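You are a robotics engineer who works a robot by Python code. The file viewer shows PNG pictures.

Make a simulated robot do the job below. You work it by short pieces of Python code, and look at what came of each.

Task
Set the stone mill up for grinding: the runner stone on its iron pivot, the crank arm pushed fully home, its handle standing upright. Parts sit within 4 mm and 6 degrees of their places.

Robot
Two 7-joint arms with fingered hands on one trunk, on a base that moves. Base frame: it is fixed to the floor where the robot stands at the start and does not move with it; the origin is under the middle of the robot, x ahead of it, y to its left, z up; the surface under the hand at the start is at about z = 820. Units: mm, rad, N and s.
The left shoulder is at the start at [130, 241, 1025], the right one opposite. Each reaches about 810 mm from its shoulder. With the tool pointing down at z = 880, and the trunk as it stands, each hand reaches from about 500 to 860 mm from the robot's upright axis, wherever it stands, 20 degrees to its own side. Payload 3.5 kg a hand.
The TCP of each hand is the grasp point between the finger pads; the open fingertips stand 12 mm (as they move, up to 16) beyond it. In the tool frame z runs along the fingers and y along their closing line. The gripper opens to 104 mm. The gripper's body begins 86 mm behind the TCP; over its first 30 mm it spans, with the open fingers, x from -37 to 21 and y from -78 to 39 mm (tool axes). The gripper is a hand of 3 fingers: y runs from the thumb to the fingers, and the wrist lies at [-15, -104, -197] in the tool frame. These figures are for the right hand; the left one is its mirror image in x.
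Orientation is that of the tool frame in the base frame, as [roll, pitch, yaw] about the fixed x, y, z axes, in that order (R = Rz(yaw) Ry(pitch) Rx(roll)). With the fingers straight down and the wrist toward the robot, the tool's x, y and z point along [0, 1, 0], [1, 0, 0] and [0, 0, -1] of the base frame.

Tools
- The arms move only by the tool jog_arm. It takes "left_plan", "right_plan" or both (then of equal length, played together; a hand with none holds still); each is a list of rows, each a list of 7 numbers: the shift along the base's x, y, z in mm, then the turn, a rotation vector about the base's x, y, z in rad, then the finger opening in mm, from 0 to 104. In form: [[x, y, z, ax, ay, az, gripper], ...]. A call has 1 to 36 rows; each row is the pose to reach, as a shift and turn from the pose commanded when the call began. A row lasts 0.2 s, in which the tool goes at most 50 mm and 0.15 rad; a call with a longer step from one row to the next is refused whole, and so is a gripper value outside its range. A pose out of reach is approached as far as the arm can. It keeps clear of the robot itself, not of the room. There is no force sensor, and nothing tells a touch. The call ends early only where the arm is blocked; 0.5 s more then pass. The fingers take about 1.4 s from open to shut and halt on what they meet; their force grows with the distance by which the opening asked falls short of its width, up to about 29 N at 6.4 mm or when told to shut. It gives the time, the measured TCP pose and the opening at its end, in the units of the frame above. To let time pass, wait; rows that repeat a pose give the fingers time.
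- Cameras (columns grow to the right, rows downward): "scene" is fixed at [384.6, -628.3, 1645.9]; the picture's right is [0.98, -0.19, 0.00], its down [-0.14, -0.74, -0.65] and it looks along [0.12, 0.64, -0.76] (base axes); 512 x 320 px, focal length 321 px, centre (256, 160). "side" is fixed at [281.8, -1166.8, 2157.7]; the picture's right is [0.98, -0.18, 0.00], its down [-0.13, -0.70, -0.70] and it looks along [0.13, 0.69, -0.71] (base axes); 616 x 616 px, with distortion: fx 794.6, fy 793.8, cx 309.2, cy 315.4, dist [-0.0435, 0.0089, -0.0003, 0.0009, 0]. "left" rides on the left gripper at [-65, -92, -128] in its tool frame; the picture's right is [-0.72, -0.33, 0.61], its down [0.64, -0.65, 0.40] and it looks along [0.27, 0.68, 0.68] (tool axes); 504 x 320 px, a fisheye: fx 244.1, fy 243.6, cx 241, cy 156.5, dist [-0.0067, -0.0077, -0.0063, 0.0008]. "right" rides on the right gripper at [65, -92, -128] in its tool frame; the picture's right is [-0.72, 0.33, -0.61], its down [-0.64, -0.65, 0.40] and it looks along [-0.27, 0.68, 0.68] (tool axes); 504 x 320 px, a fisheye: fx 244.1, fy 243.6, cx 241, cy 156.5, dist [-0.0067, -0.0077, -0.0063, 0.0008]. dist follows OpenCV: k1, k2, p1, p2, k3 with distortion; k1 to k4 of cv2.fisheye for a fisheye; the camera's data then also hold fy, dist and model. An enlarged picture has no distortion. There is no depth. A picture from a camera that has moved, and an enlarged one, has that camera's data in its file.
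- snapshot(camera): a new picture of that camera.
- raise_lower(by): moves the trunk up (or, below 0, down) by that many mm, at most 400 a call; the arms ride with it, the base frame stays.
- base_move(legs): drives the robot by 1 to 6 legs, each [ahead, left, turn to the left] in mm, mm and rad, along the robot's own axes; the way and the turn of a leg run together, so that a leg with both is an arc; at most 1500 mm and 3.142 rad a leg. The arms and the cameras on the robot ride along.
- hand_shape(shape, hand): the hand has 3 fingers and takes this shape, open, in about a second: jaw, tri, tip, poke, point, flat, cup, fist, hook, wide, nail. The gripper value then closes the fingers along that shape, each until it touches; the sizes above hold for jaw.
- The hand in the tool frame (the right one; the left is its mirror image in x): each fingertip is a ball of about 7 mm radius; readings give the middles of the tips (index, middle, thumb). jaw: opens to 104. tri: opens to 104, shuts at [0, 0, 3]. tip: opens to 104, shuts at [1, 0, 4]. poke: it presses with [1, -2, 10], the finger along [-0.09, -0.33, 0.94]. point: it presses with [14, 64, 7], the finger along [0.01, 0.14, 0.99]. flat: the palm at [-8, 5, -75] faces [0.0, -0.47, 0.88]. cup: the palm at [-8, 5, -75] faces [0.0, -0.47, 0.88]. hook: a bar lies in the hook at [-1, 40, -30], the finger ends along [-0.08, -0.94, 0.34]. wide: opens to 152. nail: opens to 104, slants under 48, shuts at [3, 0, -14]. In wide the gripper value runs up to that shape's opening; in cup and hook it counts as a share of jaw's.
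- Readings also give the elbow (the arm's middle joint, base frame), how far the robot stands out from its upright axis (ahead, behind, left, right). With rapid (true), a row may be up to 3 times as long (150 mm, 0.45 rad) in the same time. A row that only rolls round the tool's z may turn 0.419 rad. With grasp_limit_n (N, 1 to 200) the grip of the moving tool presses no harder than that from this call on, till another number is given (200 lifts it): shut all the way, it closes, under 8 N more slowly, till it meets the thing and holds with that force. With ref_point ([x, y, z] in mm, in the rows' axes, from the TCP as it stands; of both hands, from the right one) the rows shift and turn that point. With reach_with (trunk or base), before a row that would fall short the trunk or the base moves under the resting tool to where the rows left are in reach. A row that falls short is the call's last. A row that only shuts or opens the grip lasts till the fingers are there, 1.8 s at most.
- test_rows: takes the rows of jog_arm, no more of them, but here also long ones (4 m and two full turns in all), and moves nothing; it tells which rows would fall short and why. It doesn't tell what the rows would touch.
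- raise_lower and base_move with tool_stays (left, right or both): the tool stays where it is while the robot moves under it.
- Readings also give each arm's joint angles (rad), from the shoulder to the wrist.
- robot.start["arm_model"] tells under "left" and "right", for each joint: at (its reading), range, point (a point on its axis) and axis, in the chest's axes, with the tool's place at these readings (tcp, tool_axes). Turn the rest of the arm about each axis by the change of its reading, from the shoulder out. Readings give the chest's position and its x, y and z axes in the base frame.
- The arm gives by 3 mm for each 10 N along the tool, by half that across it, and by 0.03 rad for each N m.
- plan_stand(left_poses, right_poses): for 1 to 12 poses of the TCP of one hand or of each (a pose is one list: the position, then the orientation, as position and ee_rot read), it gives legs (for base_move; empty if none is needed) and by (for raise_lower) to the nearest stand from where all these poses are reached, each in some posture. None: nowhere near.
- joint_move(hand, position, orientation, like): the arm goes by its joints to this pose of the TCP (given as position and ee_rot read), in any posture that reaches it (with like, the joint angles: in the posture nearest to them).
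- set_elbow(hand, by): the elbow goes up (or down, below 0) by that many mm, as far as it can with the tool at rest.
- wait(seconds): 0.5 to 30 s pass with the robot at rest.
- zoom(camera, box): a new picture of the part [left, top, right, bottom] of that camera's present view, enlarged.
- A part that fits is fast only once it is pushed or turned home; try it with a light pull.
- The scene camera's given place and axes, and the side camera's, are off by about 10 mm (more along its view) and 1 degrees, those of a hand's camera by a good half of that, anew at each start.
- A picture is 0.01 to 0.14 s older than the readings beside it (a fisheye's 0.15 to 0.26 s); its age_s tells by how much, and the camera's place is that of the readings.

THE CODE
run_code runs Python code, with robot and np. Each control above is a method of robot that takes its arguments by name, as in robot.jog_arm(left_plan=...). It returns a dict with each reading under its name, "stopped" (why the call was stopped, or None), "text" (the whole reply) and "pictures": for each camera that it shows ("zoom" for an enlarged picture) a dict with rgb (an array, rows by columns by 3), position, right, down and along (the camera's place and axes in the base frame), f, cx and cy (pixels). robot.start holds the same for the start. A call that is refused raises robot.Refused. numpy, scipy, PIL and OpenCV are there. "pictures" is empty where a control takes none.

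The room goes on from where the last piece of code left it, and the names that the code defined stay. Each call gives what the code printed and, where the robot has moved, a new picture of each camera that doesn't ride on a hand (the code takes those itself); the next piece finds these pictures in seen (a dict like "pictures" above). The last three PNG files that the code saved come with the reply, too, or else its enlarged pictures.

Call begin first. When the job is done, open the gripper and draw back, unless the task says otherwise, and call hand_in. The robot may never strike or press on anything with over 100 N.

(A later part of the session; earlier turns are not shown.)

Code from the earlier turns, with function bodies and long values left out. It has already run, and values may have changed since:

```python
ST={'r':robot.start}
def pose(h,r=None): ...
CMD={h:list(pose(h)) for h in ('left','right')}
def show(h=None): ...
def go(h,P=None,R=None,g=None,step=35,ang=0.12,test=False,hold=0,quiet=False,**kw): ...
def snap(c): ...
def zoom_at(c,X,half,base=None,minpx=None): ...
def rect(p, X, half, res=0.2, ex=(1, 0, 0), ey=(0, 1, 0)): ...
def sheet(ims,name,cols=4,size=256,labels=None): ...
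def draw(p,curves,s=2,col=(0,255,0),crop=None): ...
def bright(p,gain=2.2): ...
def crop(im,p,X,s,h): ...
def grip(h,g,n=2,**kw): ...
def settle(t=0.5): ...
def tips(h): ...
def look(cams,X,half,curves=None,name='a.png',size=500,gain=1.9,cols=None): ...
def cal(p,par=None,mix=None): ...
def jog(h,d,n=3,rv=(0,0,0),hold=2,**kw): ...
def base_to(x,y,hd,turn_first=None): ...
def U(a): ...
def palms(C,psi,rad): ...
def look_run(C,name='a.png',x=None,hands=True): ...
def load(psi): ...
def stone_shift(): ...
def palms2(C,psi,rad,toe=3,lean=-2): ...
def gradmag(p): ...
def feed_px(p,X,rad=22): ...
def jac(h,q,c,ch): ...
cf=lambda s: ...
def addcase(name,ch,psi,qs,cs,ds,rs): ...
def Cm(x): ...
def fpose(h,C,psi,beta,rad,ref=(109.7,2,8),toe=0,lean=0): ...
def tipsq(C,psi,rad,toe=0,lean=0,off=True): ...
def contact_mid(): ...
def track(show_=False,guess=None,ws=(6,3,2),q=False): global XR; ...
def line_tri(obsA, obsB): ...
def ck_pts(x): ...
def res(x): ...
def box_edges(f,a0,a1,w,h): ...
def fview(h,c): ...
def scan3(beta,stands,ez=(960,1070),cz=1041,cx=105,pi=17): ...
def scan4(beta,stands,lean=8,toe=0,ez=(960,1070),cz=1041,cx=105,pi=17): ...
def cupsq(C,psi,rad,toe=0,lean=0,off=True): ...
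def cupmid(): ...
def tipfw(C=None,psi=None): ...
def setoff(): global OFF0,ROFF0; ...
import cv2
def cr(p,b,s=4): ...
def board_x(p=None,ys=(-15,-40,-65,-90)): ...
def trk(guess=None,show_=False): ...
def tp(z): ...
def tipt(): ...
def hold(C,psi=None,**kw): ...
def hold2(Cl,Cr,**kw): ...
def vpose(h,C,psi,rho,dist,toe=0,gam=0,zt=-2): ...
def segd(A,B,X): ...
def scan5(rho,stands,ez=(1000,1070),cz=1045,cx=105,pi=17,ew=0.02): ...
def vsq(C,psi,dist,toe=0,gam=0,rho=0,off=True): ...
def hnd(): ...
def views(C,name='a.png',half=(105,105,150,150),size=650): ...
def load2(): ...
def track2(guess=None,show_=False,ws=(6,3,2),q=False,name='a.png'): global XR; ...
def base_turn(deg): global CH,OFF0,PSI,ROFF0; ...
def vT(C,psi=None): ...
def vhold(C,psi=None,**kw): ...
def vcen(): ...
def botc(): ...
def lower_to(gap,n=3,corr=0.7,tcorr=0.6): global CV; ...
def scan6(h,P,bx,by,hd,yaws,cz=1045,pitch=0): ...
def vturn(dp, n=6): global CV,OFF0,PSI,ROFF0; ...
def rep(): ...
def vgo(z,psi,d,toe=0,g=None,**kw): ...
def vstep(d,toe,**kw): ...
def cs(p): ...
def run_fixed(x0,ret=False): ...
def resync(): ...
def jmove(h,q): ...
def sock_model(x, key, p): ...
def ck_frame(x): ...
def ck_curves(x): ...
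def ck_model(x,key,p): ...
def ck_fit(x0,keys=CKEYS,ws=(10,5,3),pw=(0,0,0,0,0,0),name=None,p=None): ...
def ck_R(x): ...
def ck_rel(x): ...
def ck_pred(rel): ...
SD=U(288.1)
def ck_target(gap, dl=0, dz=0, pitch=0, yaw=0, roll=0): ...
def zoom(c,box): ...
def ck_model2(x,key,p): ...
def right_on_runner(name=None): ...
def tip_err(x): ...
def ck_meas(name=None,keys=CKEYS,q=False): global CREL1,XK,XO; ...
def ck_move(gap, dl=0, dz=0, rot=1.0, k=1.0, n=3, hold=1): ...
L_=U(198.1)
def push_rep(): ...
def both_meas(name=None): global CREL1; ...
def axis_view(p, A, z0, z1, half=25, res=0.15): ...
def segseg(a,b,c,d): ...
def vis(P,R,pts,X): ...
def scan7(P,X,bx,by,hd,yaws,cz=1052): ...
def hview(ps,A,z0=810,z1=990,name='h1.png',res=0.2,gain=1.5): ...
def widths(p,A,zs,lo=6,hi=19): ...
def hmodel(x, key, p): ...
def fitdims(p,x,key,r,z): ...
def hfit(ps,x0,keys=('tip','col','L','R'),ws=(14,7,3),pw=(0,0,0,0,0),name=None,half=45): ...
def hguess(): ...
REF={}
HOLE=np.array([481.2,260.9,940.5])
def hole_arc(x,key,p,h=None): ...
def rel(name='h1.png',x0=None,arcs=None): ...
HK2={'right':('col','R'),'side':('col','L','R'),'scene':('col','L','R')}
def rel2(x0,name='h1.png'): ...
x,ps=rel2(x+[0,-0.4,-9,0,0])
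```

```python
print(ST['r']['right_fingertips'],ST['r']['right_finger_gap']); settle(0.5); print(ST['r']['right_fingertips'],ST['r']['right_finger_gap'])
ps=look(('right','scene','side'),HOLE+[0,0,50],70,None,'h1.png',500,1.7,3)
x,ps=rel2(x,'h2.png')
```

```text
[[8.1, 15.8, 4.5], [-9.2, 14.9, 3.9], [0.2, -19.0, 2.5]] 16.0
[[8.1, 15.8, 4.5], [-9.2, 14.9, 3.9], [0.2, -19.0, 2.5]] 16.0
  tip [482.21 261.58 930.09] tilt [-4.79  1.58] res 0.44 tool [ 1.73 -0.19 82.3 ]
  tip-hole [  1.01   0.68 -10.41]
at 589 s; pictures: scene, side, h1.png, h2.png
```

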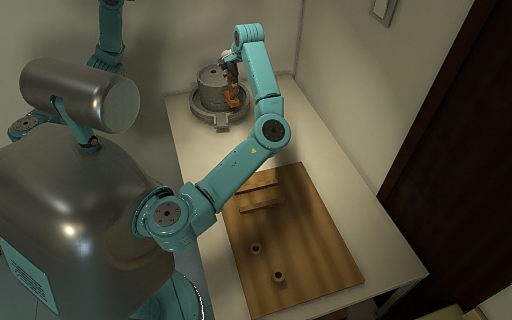

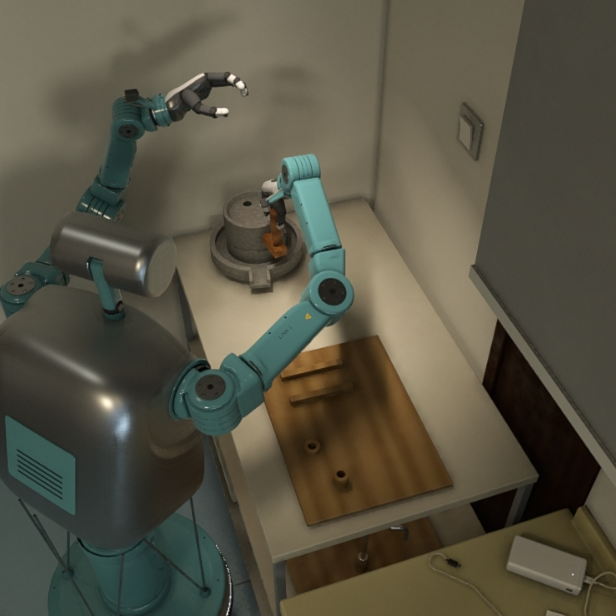

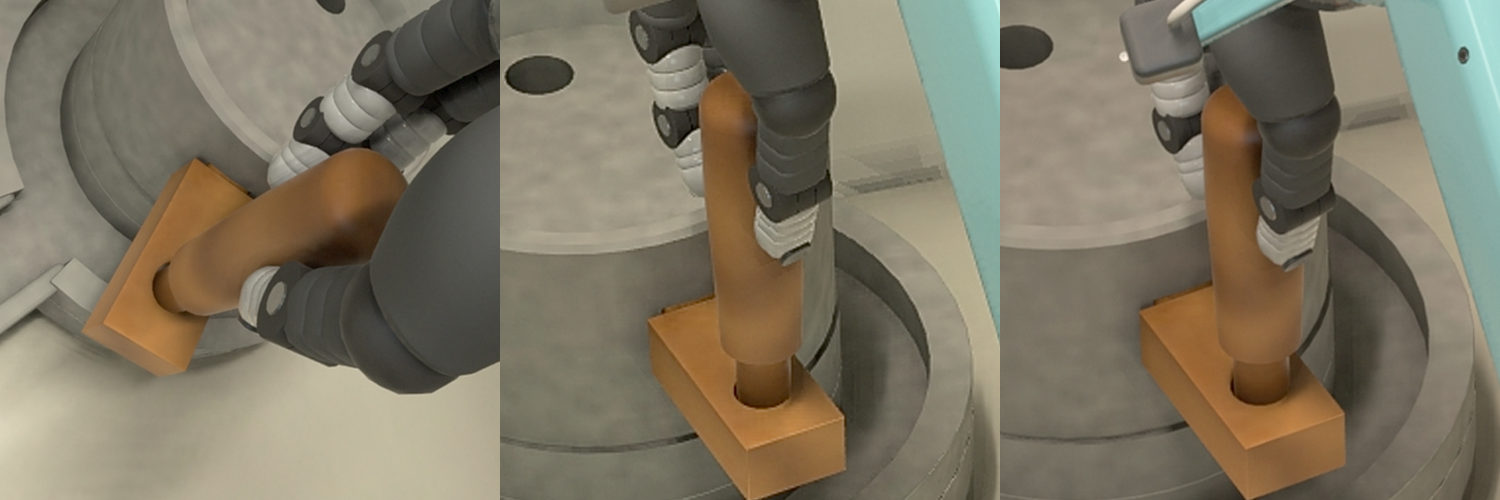

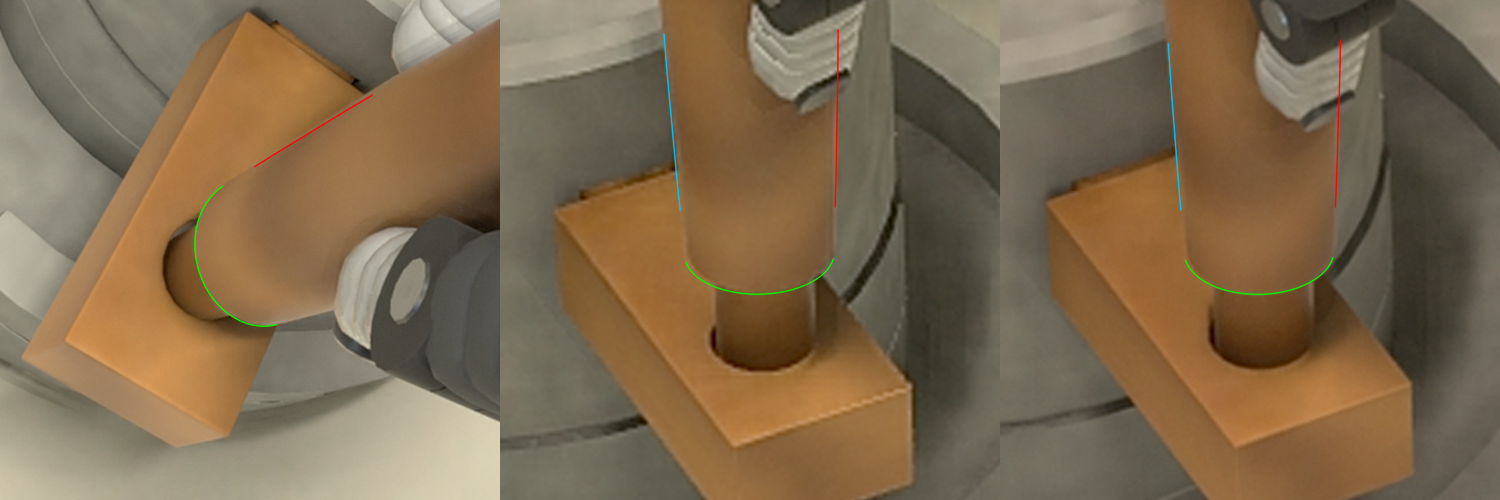

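```python
jog('right',[-0.5,0,-12],n=6)
def rel3(x0,name='h1.png'):
    ps=[cal(zoom_at(c,HOLE+[0,0,22],45,cal(snap(c),mix=1.0)),mix=1.0) for c in ('right','scene','side')]
    x=hfit(ps[1:],x0,keys=HK2,ws=(14,7,3),pw=(0,30,0,3000,20)); print('  tip-hole',np.round(x[:3]-HOLE,2))
    ims=[]
    for p in ps:
        C=HOLE+[0,0,10]; ax=(C-p['position'])@p['along']; s=500/2/(36*p['f']/ax)
        ims.append(crop(draw(bright(p,1.7),[],s),p,C,s,250))
    sheet(ims,name,3,500); return x,ps
x,ps=rel3(np.r_[HOLE+[0,0,-19],0,0])
```

```text
right P [484.  262.7 999.2] cmd-meas [3.996 0.762 6.44 ] rot [-0.568  0.028  0.406] gap 16.0
  tip [482.53 260.9  921.16] tilt [0.   0.06] res 0.34 tool [ 2.11 -1.16 78.04]
  tip-hole [  1.33  -0.   -19.34]
at 591 s; pictures: scene, side, h1.png
```

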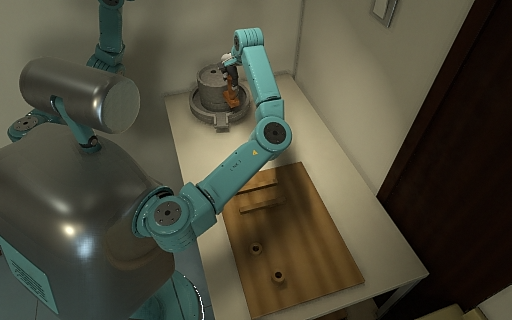

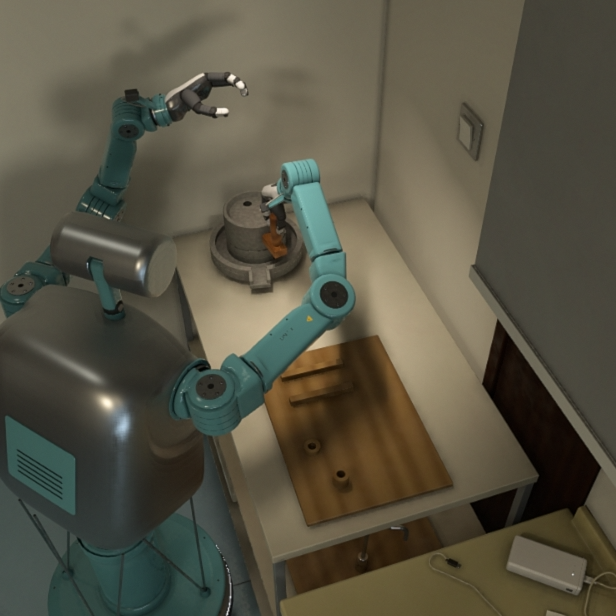

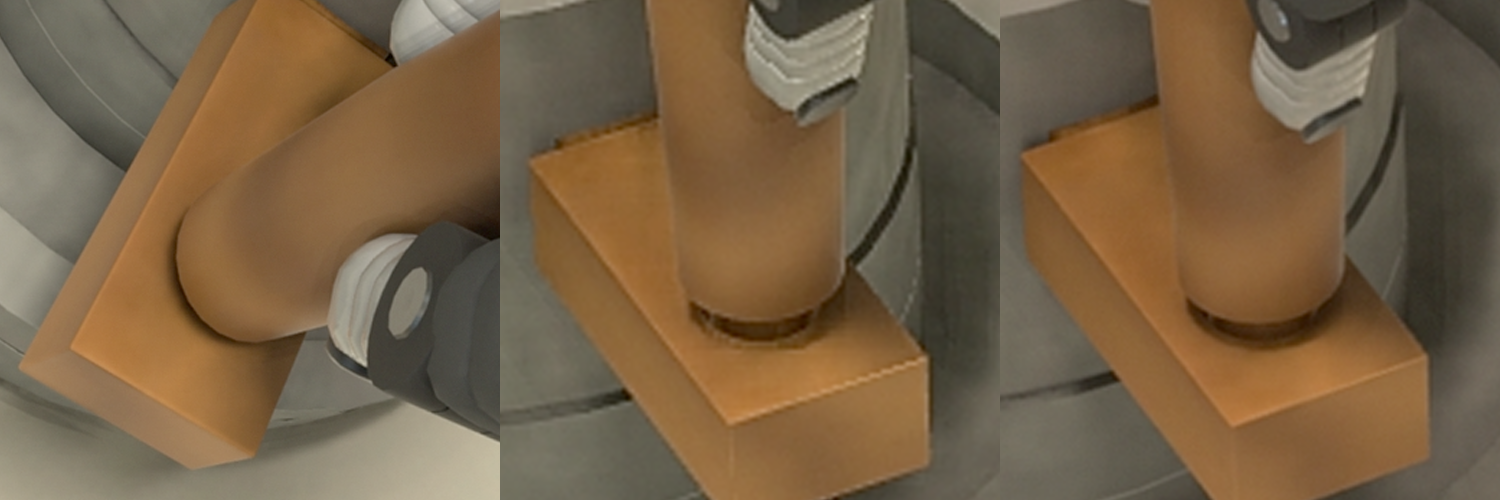

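```python
jog('right',[-0.6,0,-7],n=5)
x,ps=rel3(np.r_[HOLE+[1,0,-25.5],0,0])
```

```text
right P [483.  262.6 994.3] cmd-meas [4.396 0.862 4.34 ] rot [-0.568  0.028  0.406] gap 16.4
  tip [481.05 260.9  915.56] tilt [ 0.   -0.24] res 0.23 tool [ 2.56 -0.94 78.74]
  tip-hole [ -0.15  -0.   -24.94]
at 593 s; pictures: scene, side, h1.png
```

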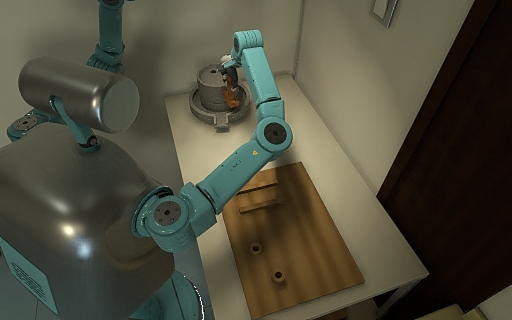

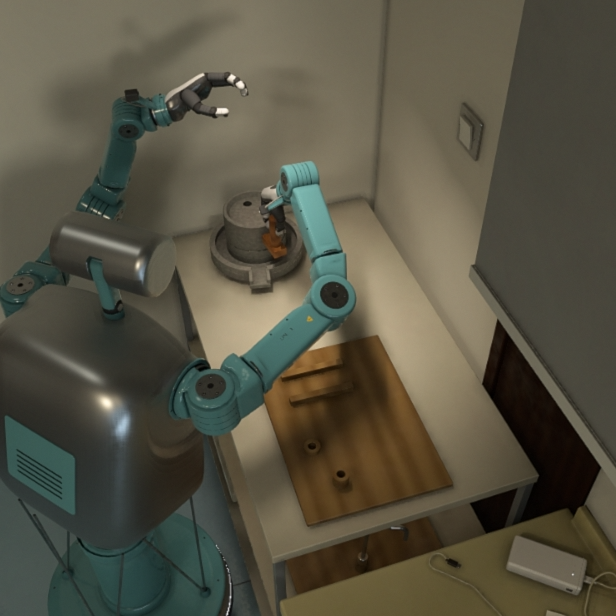

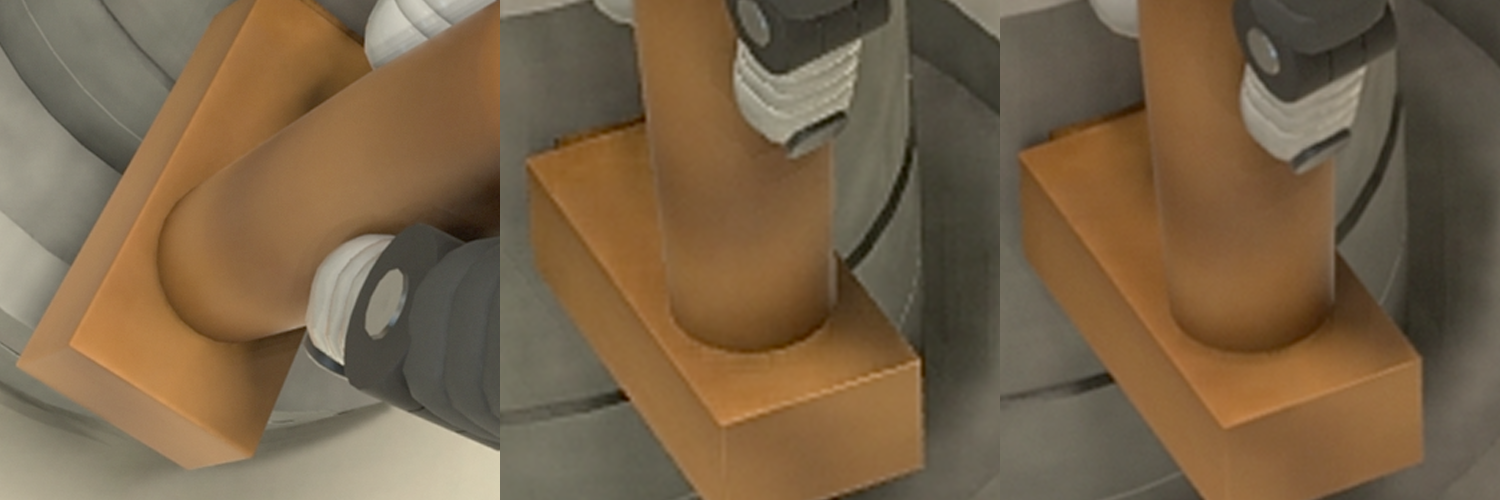

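```python
jog('right',[0,0,-3.5],n=4,hold=3)
x,ps=rel3(np.r_[HOLE+[0,0,-25.5],0,0],'h1.png')
jog('right',[0,0,3.5],n=3)
x,ps=rel3(np.r_[HOLE+[0,0,-25.5],0,0],'h2.png')
```

```text
right P [481.1 262.1 991.4] cmd-meas [6.296 1.362 3.74 ] rot [-0.784 -0.09   0.406] gap 16.5
  tip [481.02 260.9  915.22] tilt [ 0. -0.] res 0.25 tool [ 0.54 -1.26 76.18]
  tip-hole [ -0.18  -0.   -25.28]
right P [481.7 261.4 993.8] cmd-meas [5.696 2.062 4.84 ] rot [-0.689 -0.183  0.292] gap 16.4
  tip [481.09 260.9  915.49] tilt [0.   0.35] res 0.27 tool [ 0.72 -0.36 78.31]
  tip-hole [ -0.11  -0.   -25.01]
at 595 s; pictures: scene, side, h1.png, h2.png
```

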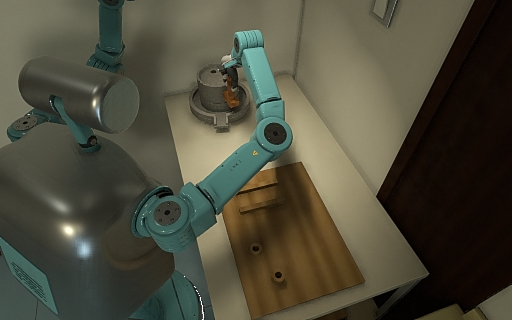

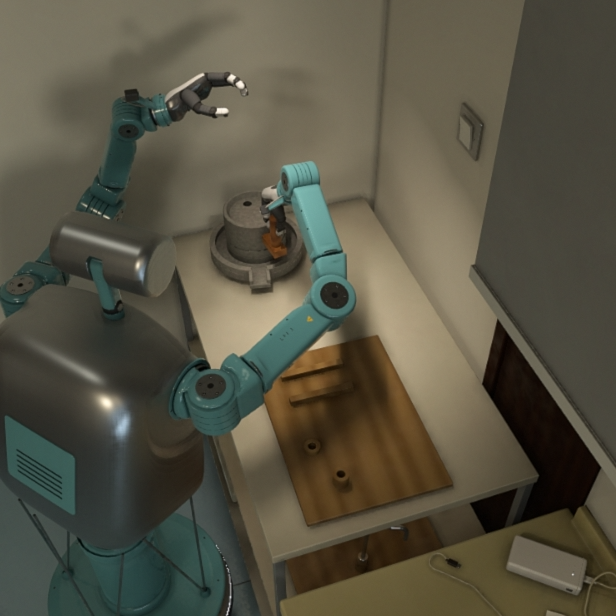

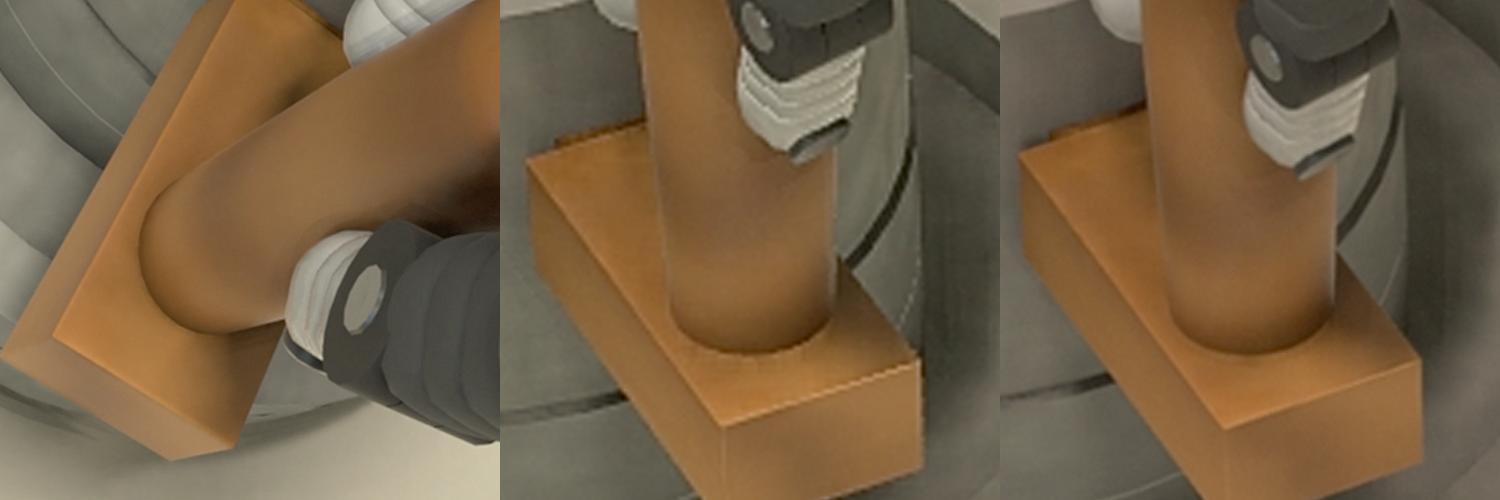

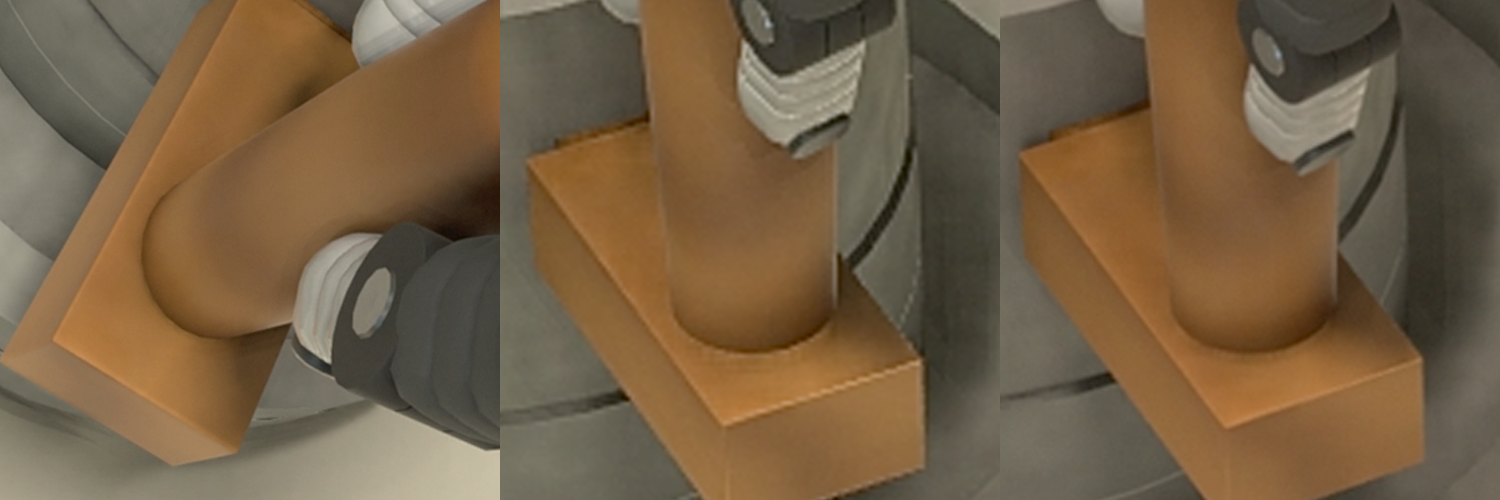

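```python
grip('right',0,2,grasp_limit_n=4)
grip('right',32,3)
grip('right',52,3,grasp_limit_n=200)
ps=look(('right','scene','side'),HOLE+[0,0,50],70,None,'h1.png',500,1.7,3)
print(tips('right'))
```

```text
right ask 0 gap 18.8 tips [[9.0, 17.6, 4.3], [-9.0, 16.2, 3.1], [1.5, -19.2, 2.4]] P [481.6, 261.5, 993.8]
right ask 32 gap 33.9 tips [[9.4, 22.9, 4.2], [-8.4, 23.7, 4.4], [-0.3, -25.3, 3.3]] P [481.7, 261.5, 993.5]
right ask 52 gap 51.3 tips [[9.1, 33.4, 4.0], [-8.0, 33.0, 3.4], [0.1, -34.1, 3.6]] P [481.7, 261.5, 993.5]
[[464.249 291.396 989.495]
 [480.866 295.449 990.129]
 [490.462 228.546 989.886]]
at 599 s; pictures: scene, side, h1.png
```

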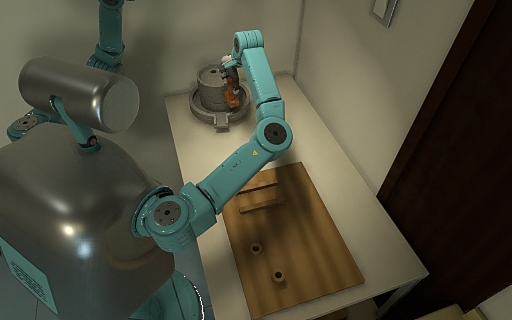

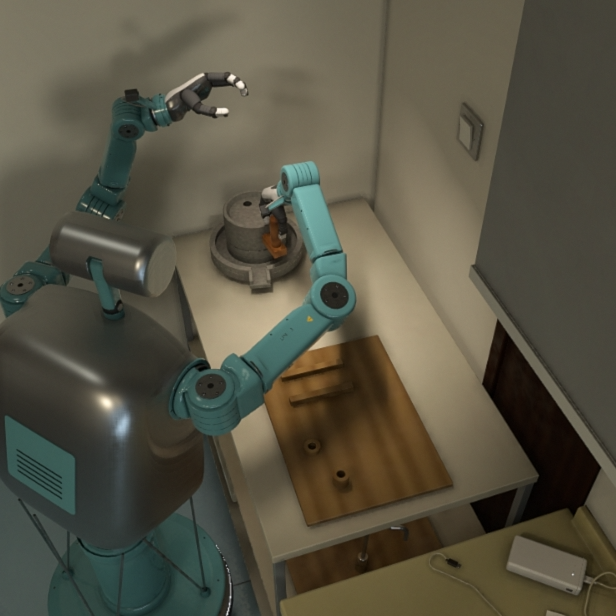

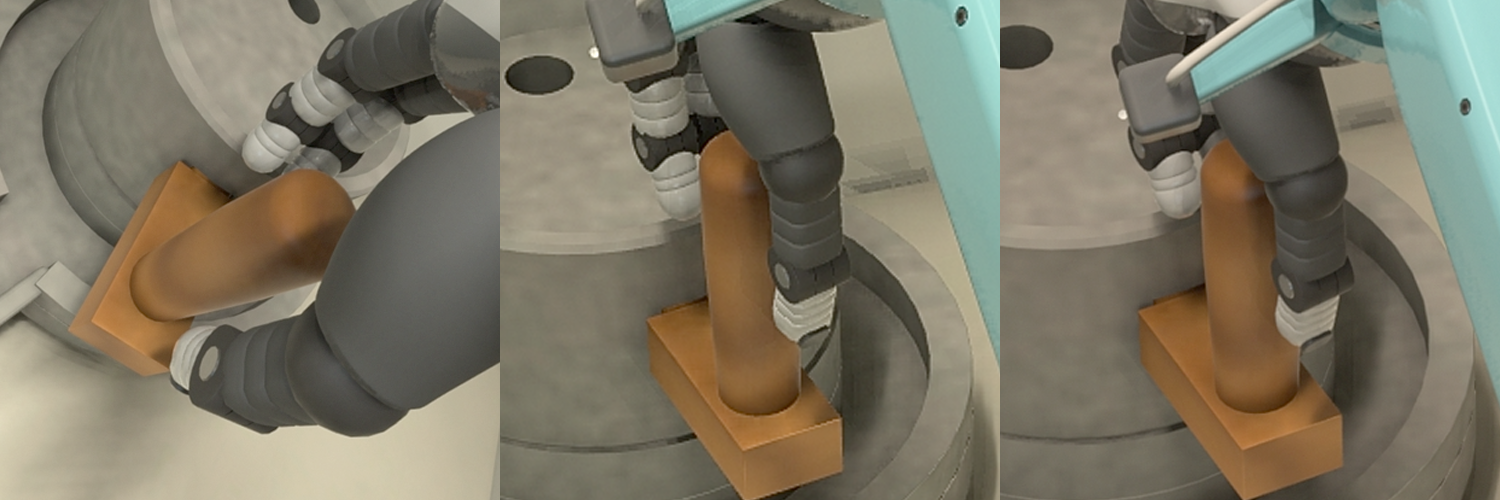

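```python
grip('right',62,2)
jog('right',[0,0,80],n=8)
HANDLE=HOLE+[0,0,87]
P0=pose('right')[0]; print('tips lowest',tips('right')[:,2].min()-7,'handle top',HANDLE[2])
go('right',CMD['right'][0]+[70,-20,10],step=20)
hnd()
xr=run_fixed([445.2,376.7,0,0,0,np.radians(288)])
ps=look(('scene','side'),np.array([462,320,945.]),125,None,'h1.png',640,1.7,2)
```

```text
right ask 62 gap 59.2 tips [[9.1, 37.0, 3.9], [-8.2, 38.0, 3.8], [-0.3, -37.9, 3.0]] P [481.7, 261.5, 993.5]
right P [ 483.1  263.1 1073.5] cmd-meas [4.296 0.362 5.14 ] rot [-0.689 -0.183  0.292] gap 59.2
tips lowest 1062.6150721403264 handle top 1027.5
right P [ 553.   240.4 1084.4] err [-4.396 -3.062 -4.24 ] rerr(deg) [ 0.688  0.184 -0.177] gap 59.2 elb [508.3, -76.2, 1132.2] q [2.152, 0.204, -1.035, 0.712, 1.593, -1.585, -0.426]
t 603.3 base [22.5, -185.6, 0.815] out [723.0, 240.0, 371.0, 353.0] chest [96.6, -106.7, 1041.3]
right arm axis to handle top 291
    scene runner - bed [-0.8  2.1] yaw 292.3 res 0.20
    side runner - bed [-0.8  1.8] yaw 286.3 res 0.34
at 603 s; pictures: scene, side, h1.png
```

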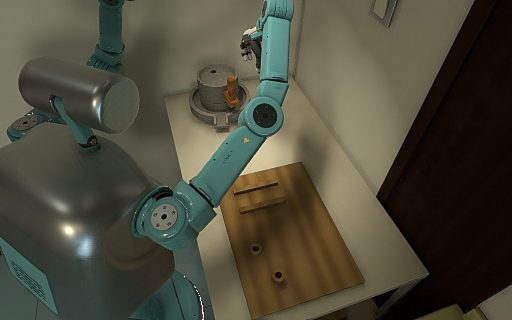

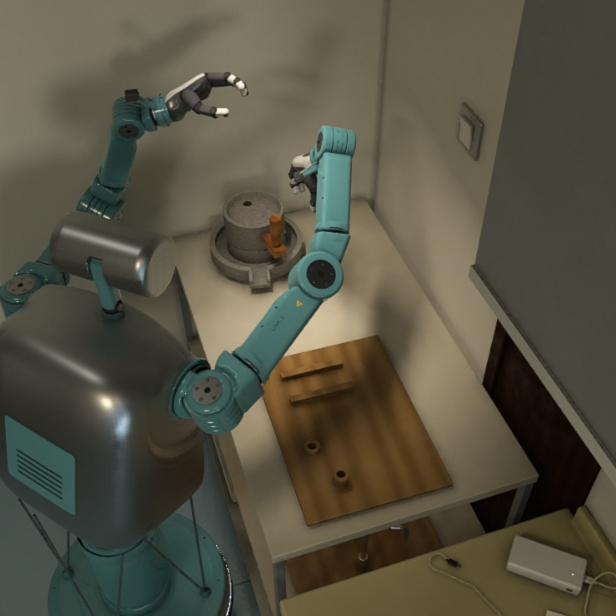

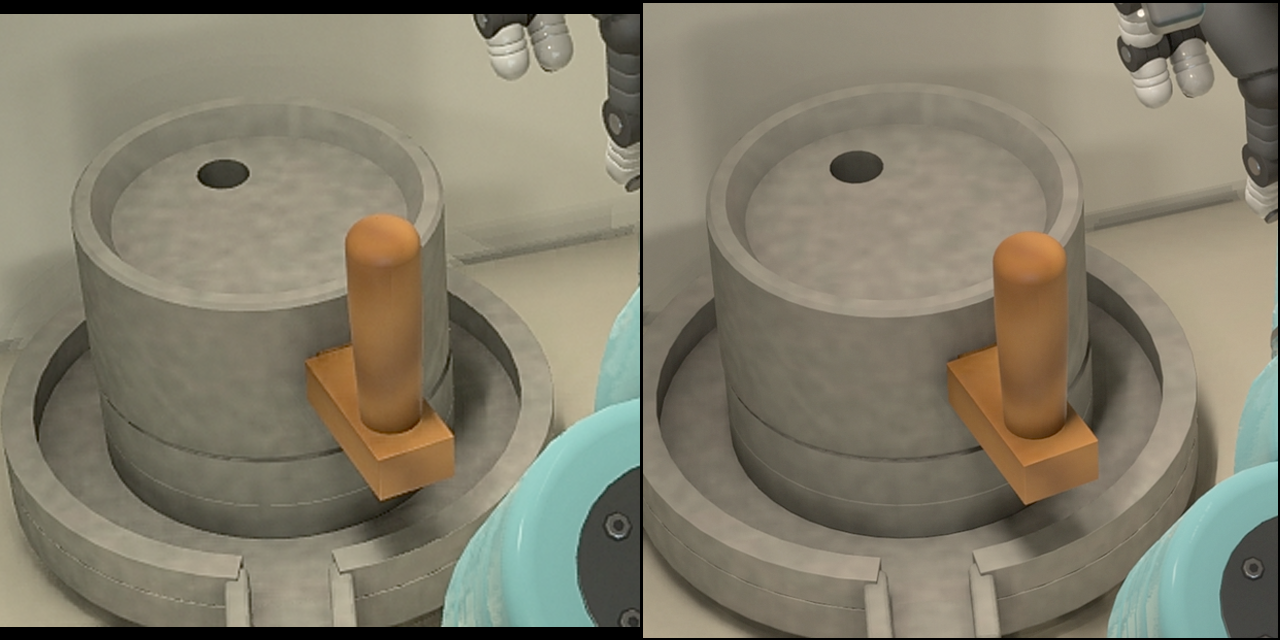

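```python
ims=[]
for c in ('scene','side'):
    p=cal(zoom_at(c,np.array([481.5,261.5,941.]),50,cal(snap(c))))
    a=rect(REF[c],np.array([477,274,940.5]),48,0.2); b_=rect(p,np.array([477,274,940.5]),48,0.2)
    ga,gb=[m.astype(np.float32).mean(2) for m in (a,b_)]
    # shift of the crank's outer end and of its left shoulder corner
    for nm,X in (('end corner',HOLE+22*SD+15.8*L_),('shoulder corner',HOLE-45.6*SD+15.8*L_)):
        ta=rect(REF[c],X,5,0.1).astype(np.float32).mean(2); tb=rect(p,X,8,0.1).astype(np.float32).mean(2)
        m=cv2.matchTemplate(tb,ta,cv2.TM_CCOEFF_NORMED); iy,ix=np.unravel_index(m.argmax(),m.shape); d=np.array([(ix-30)*0.1,-(iy-30)*0.1,0])
        print(c,nm,'shift',d[:2],'outward %.2f'%(d@SD),'score %.2f'%m.max())
    ims+= [np.clip(a*1.6,0,255),np.clip(b_*1.6,0,255)]
sheet(ims,'h1.png',2,480)
ps=[cal(zoom_at(c,HOLE+[0,0,42],60,cal(snap(c),mix=1.0)),mix=1.0) for c in ('right','scene','side')]
for p in ps:
    o,w=widths(p,HOLE,range(955,1015,10),lo=9,hi=18); print(p['cam'],np.round(w,2),'mid',np.round(o[:,1],1),'r',np.round(o[:,2],1))
hview(ps,HOLE,915,1065,'h2.png',0.2,1.6)
```

```text
scene end corner shift [0.5 0. ] outward 0.16 score 0.98
scene shoulder corner shift [0.  0.1] outward -0.10 score 0.96
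side end corner shift [0.5 0.1] outward 0.06 score 0.98
side shoulder corner shift [0. 0.] outward 0.00 score 0.98
right [ 0.97  0.25 -0.  ] mid [2.6 2.9 3.2 3.4 3.6 3.6] r [14.3 14.4 14.5 14.5 14.4 14.3]
scene [ 0.99 -0.11  0.  ] mid [0.4 0.6 0.3 0.5 0.5 0.7] r [12.4 12.9 13.2 13.5 13.8 13.6]
side [ 0.99 -0.14  0.  ] mid [0.5 2.8 0.3 0.7 0.7 0.6] r [12.5 15.2 13.1 13.9 14.1 13.8]
at 603 s; pictures: h1.png, h2.png
```

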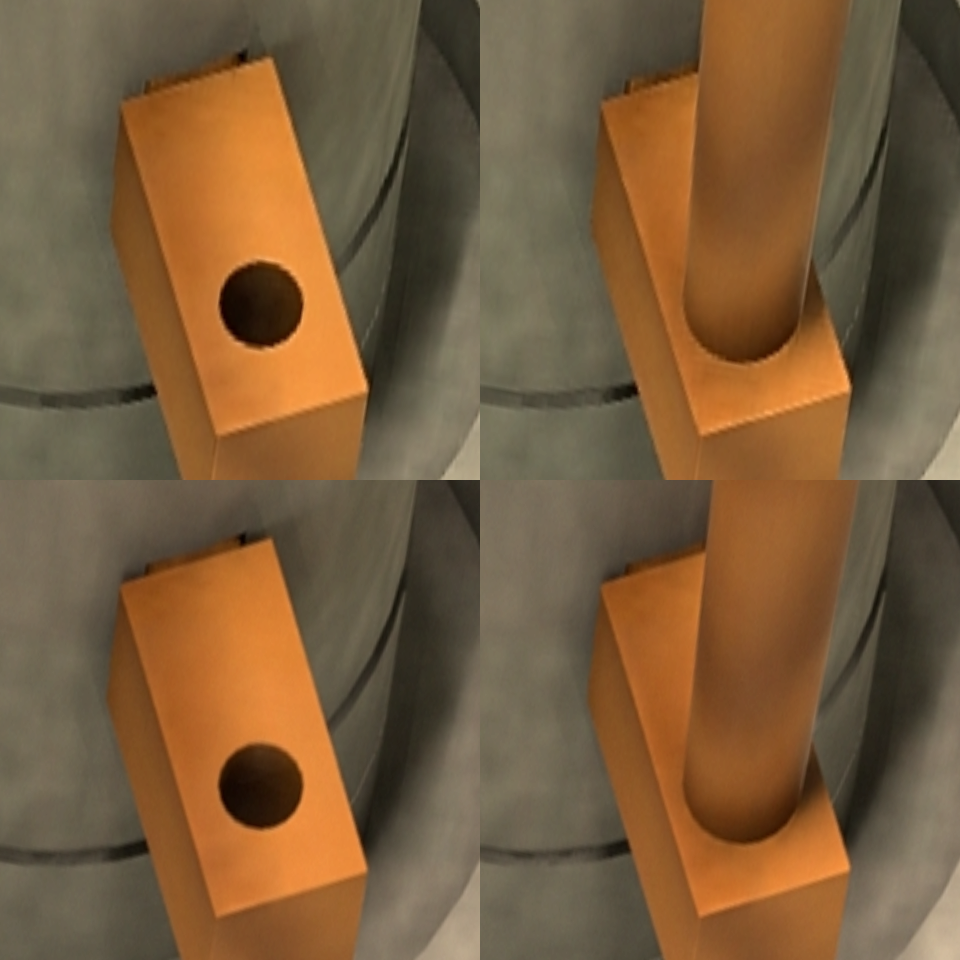

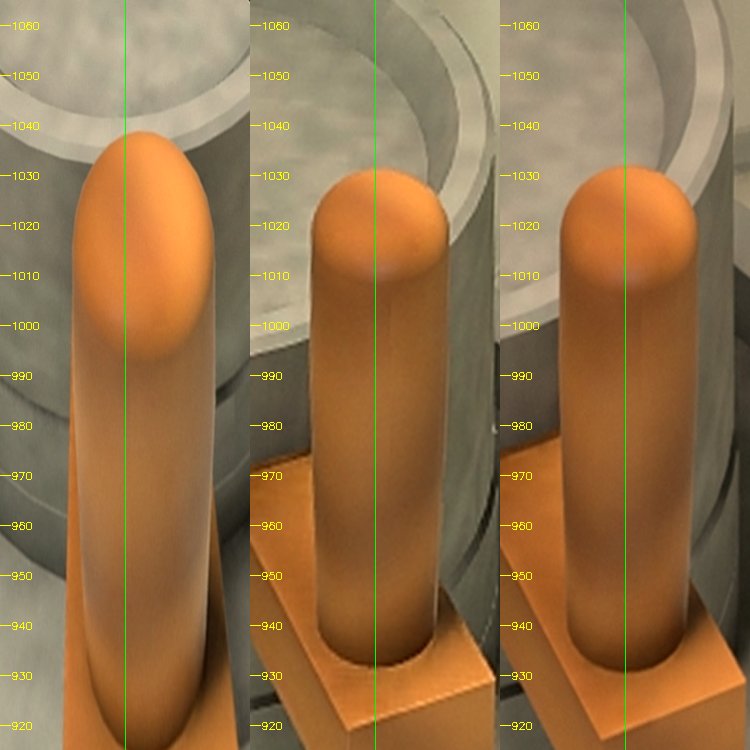

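```python
go('right',CMD['right'][0]+[0,-50,40],g=90,step=20)
base_to(22.5,-185.6,27)
settle(3)
xr=run_fixed([445.2,376.7,0,0,0,np.radians(288)])
ps=look(('scene','side'),np.array([462,320,935.]),135,None,'h1.png',640,1.7,2)
for c in ('scene','side'):
    p=cal(zoom_at(c,HOLE+[0,0,42],60,cal(snap(c)))); o,w=widths(p,HOLE,range(955,1015,10),lo=9,hi=18); print(c,'handle mid',np.round(o[:,1],1))
show()
```

```text
right P [ 552.6  190.1 1124.2] err [-4.796 -3.362 -4.44 ] rerr(deg) [ 0.719  0.073 -0.291] gap 90.0 elb [528.5, -115.6, 1146.2] q [2.196, 0.335, -1.025, 0.881, 1.656, -1.67, -0.339]
t 604.7 base [22.5, -185.6, 0.815] out [690.0, 240.0, 371.0, 392.0] chest [94.2, -109.0, 1043.8]
time: 606.0
left P [ 514.    70.2 1361.7] err [ 3.147 -3.14  -0.6  ] rerr(deg) [-0.084  0.151 -0.175] gap 49.2 elb [255.4, 280.6, 1051.6] q [1.829, 0.251, -0.415, 1.684, 1.051, -1.005, 1.606]
right P [ 647.1   -1.4 1123.9] err [-5.625 -1.632 -4.44 ] rerr(deg) [ 0.704 -0.164 -0.291] gap 90.0 elb [521.5, -279.6, 1148.9] q [2.196, 0.333, -1.025, 0.881, 1.656, -1.669, -0.339]
t 606.0 base [25.6, -182.4, 0.486] out [690.0, 240.0, 370.0, 393.0] chest [118.2, -137.5, 1044.6]
left wall clearance {'sh': 295, 'el': 132, 'wr': 238, 'cam': 340, 'tips': 426}
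    scene runner - bed [-0.8  2.2] yaw 283.7 res 0.22
    side runner - bed [-0.7  1.8] yaw 284.7 res 0.37
scene handle mid [0.5 0.6 0.3 0.5 0.8 0.7]
side handle mid [0.5 2.8 0.3 0.7 0.7 0.6]
left P [ 512.2   71.5 1361.4] err [ 1.347 -1.84  -0.9  ] rerr(deg) [-0.167  0.116 -0.132] gap 49.2 elb [255.4, 280.6, 1051.6] q [1.829, 0.253, -0.415, 1.686, 1.051, -1.005, 1.606]
right P [ 646.4   -0.3 1123.9] err [-6.325 -0.532 -4.44 ] rerr(deg) [ 0.514 -0.265 -0.119] gap 90.0 elb [521.5, -279.6, 1148.9] q [2.196, 0.332, -1.025, 0.88, 1.656, -1.669, -0.34]
t 609.0 base [25.6, -182.4, 0.486] out [690.0, 240.0, 371.0, 391.0] chest [118.0, -136.0, 1043.6]
at 609 s; pictures: scene, side, h1.png
```

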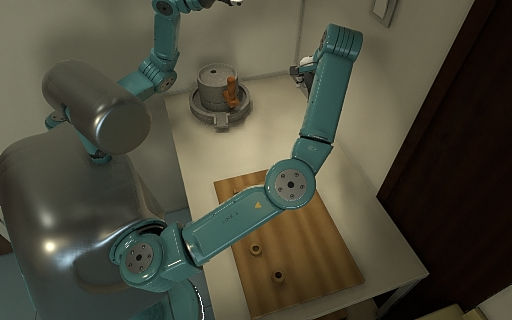

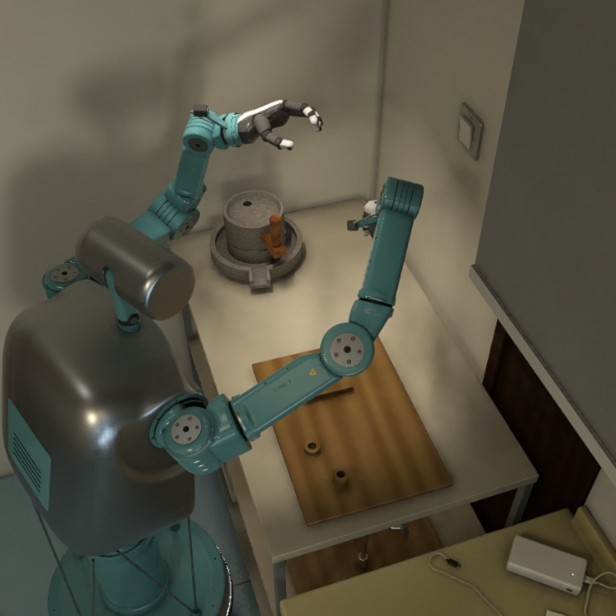

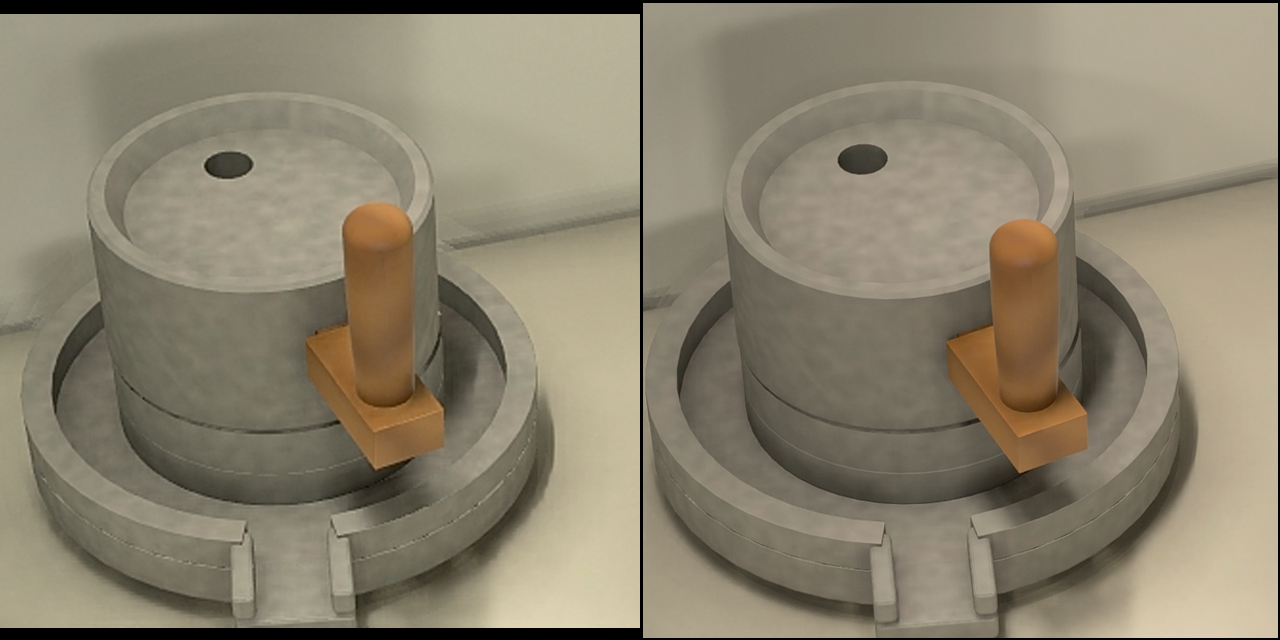

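Request:
hand_in()

```text
Handed in.
```

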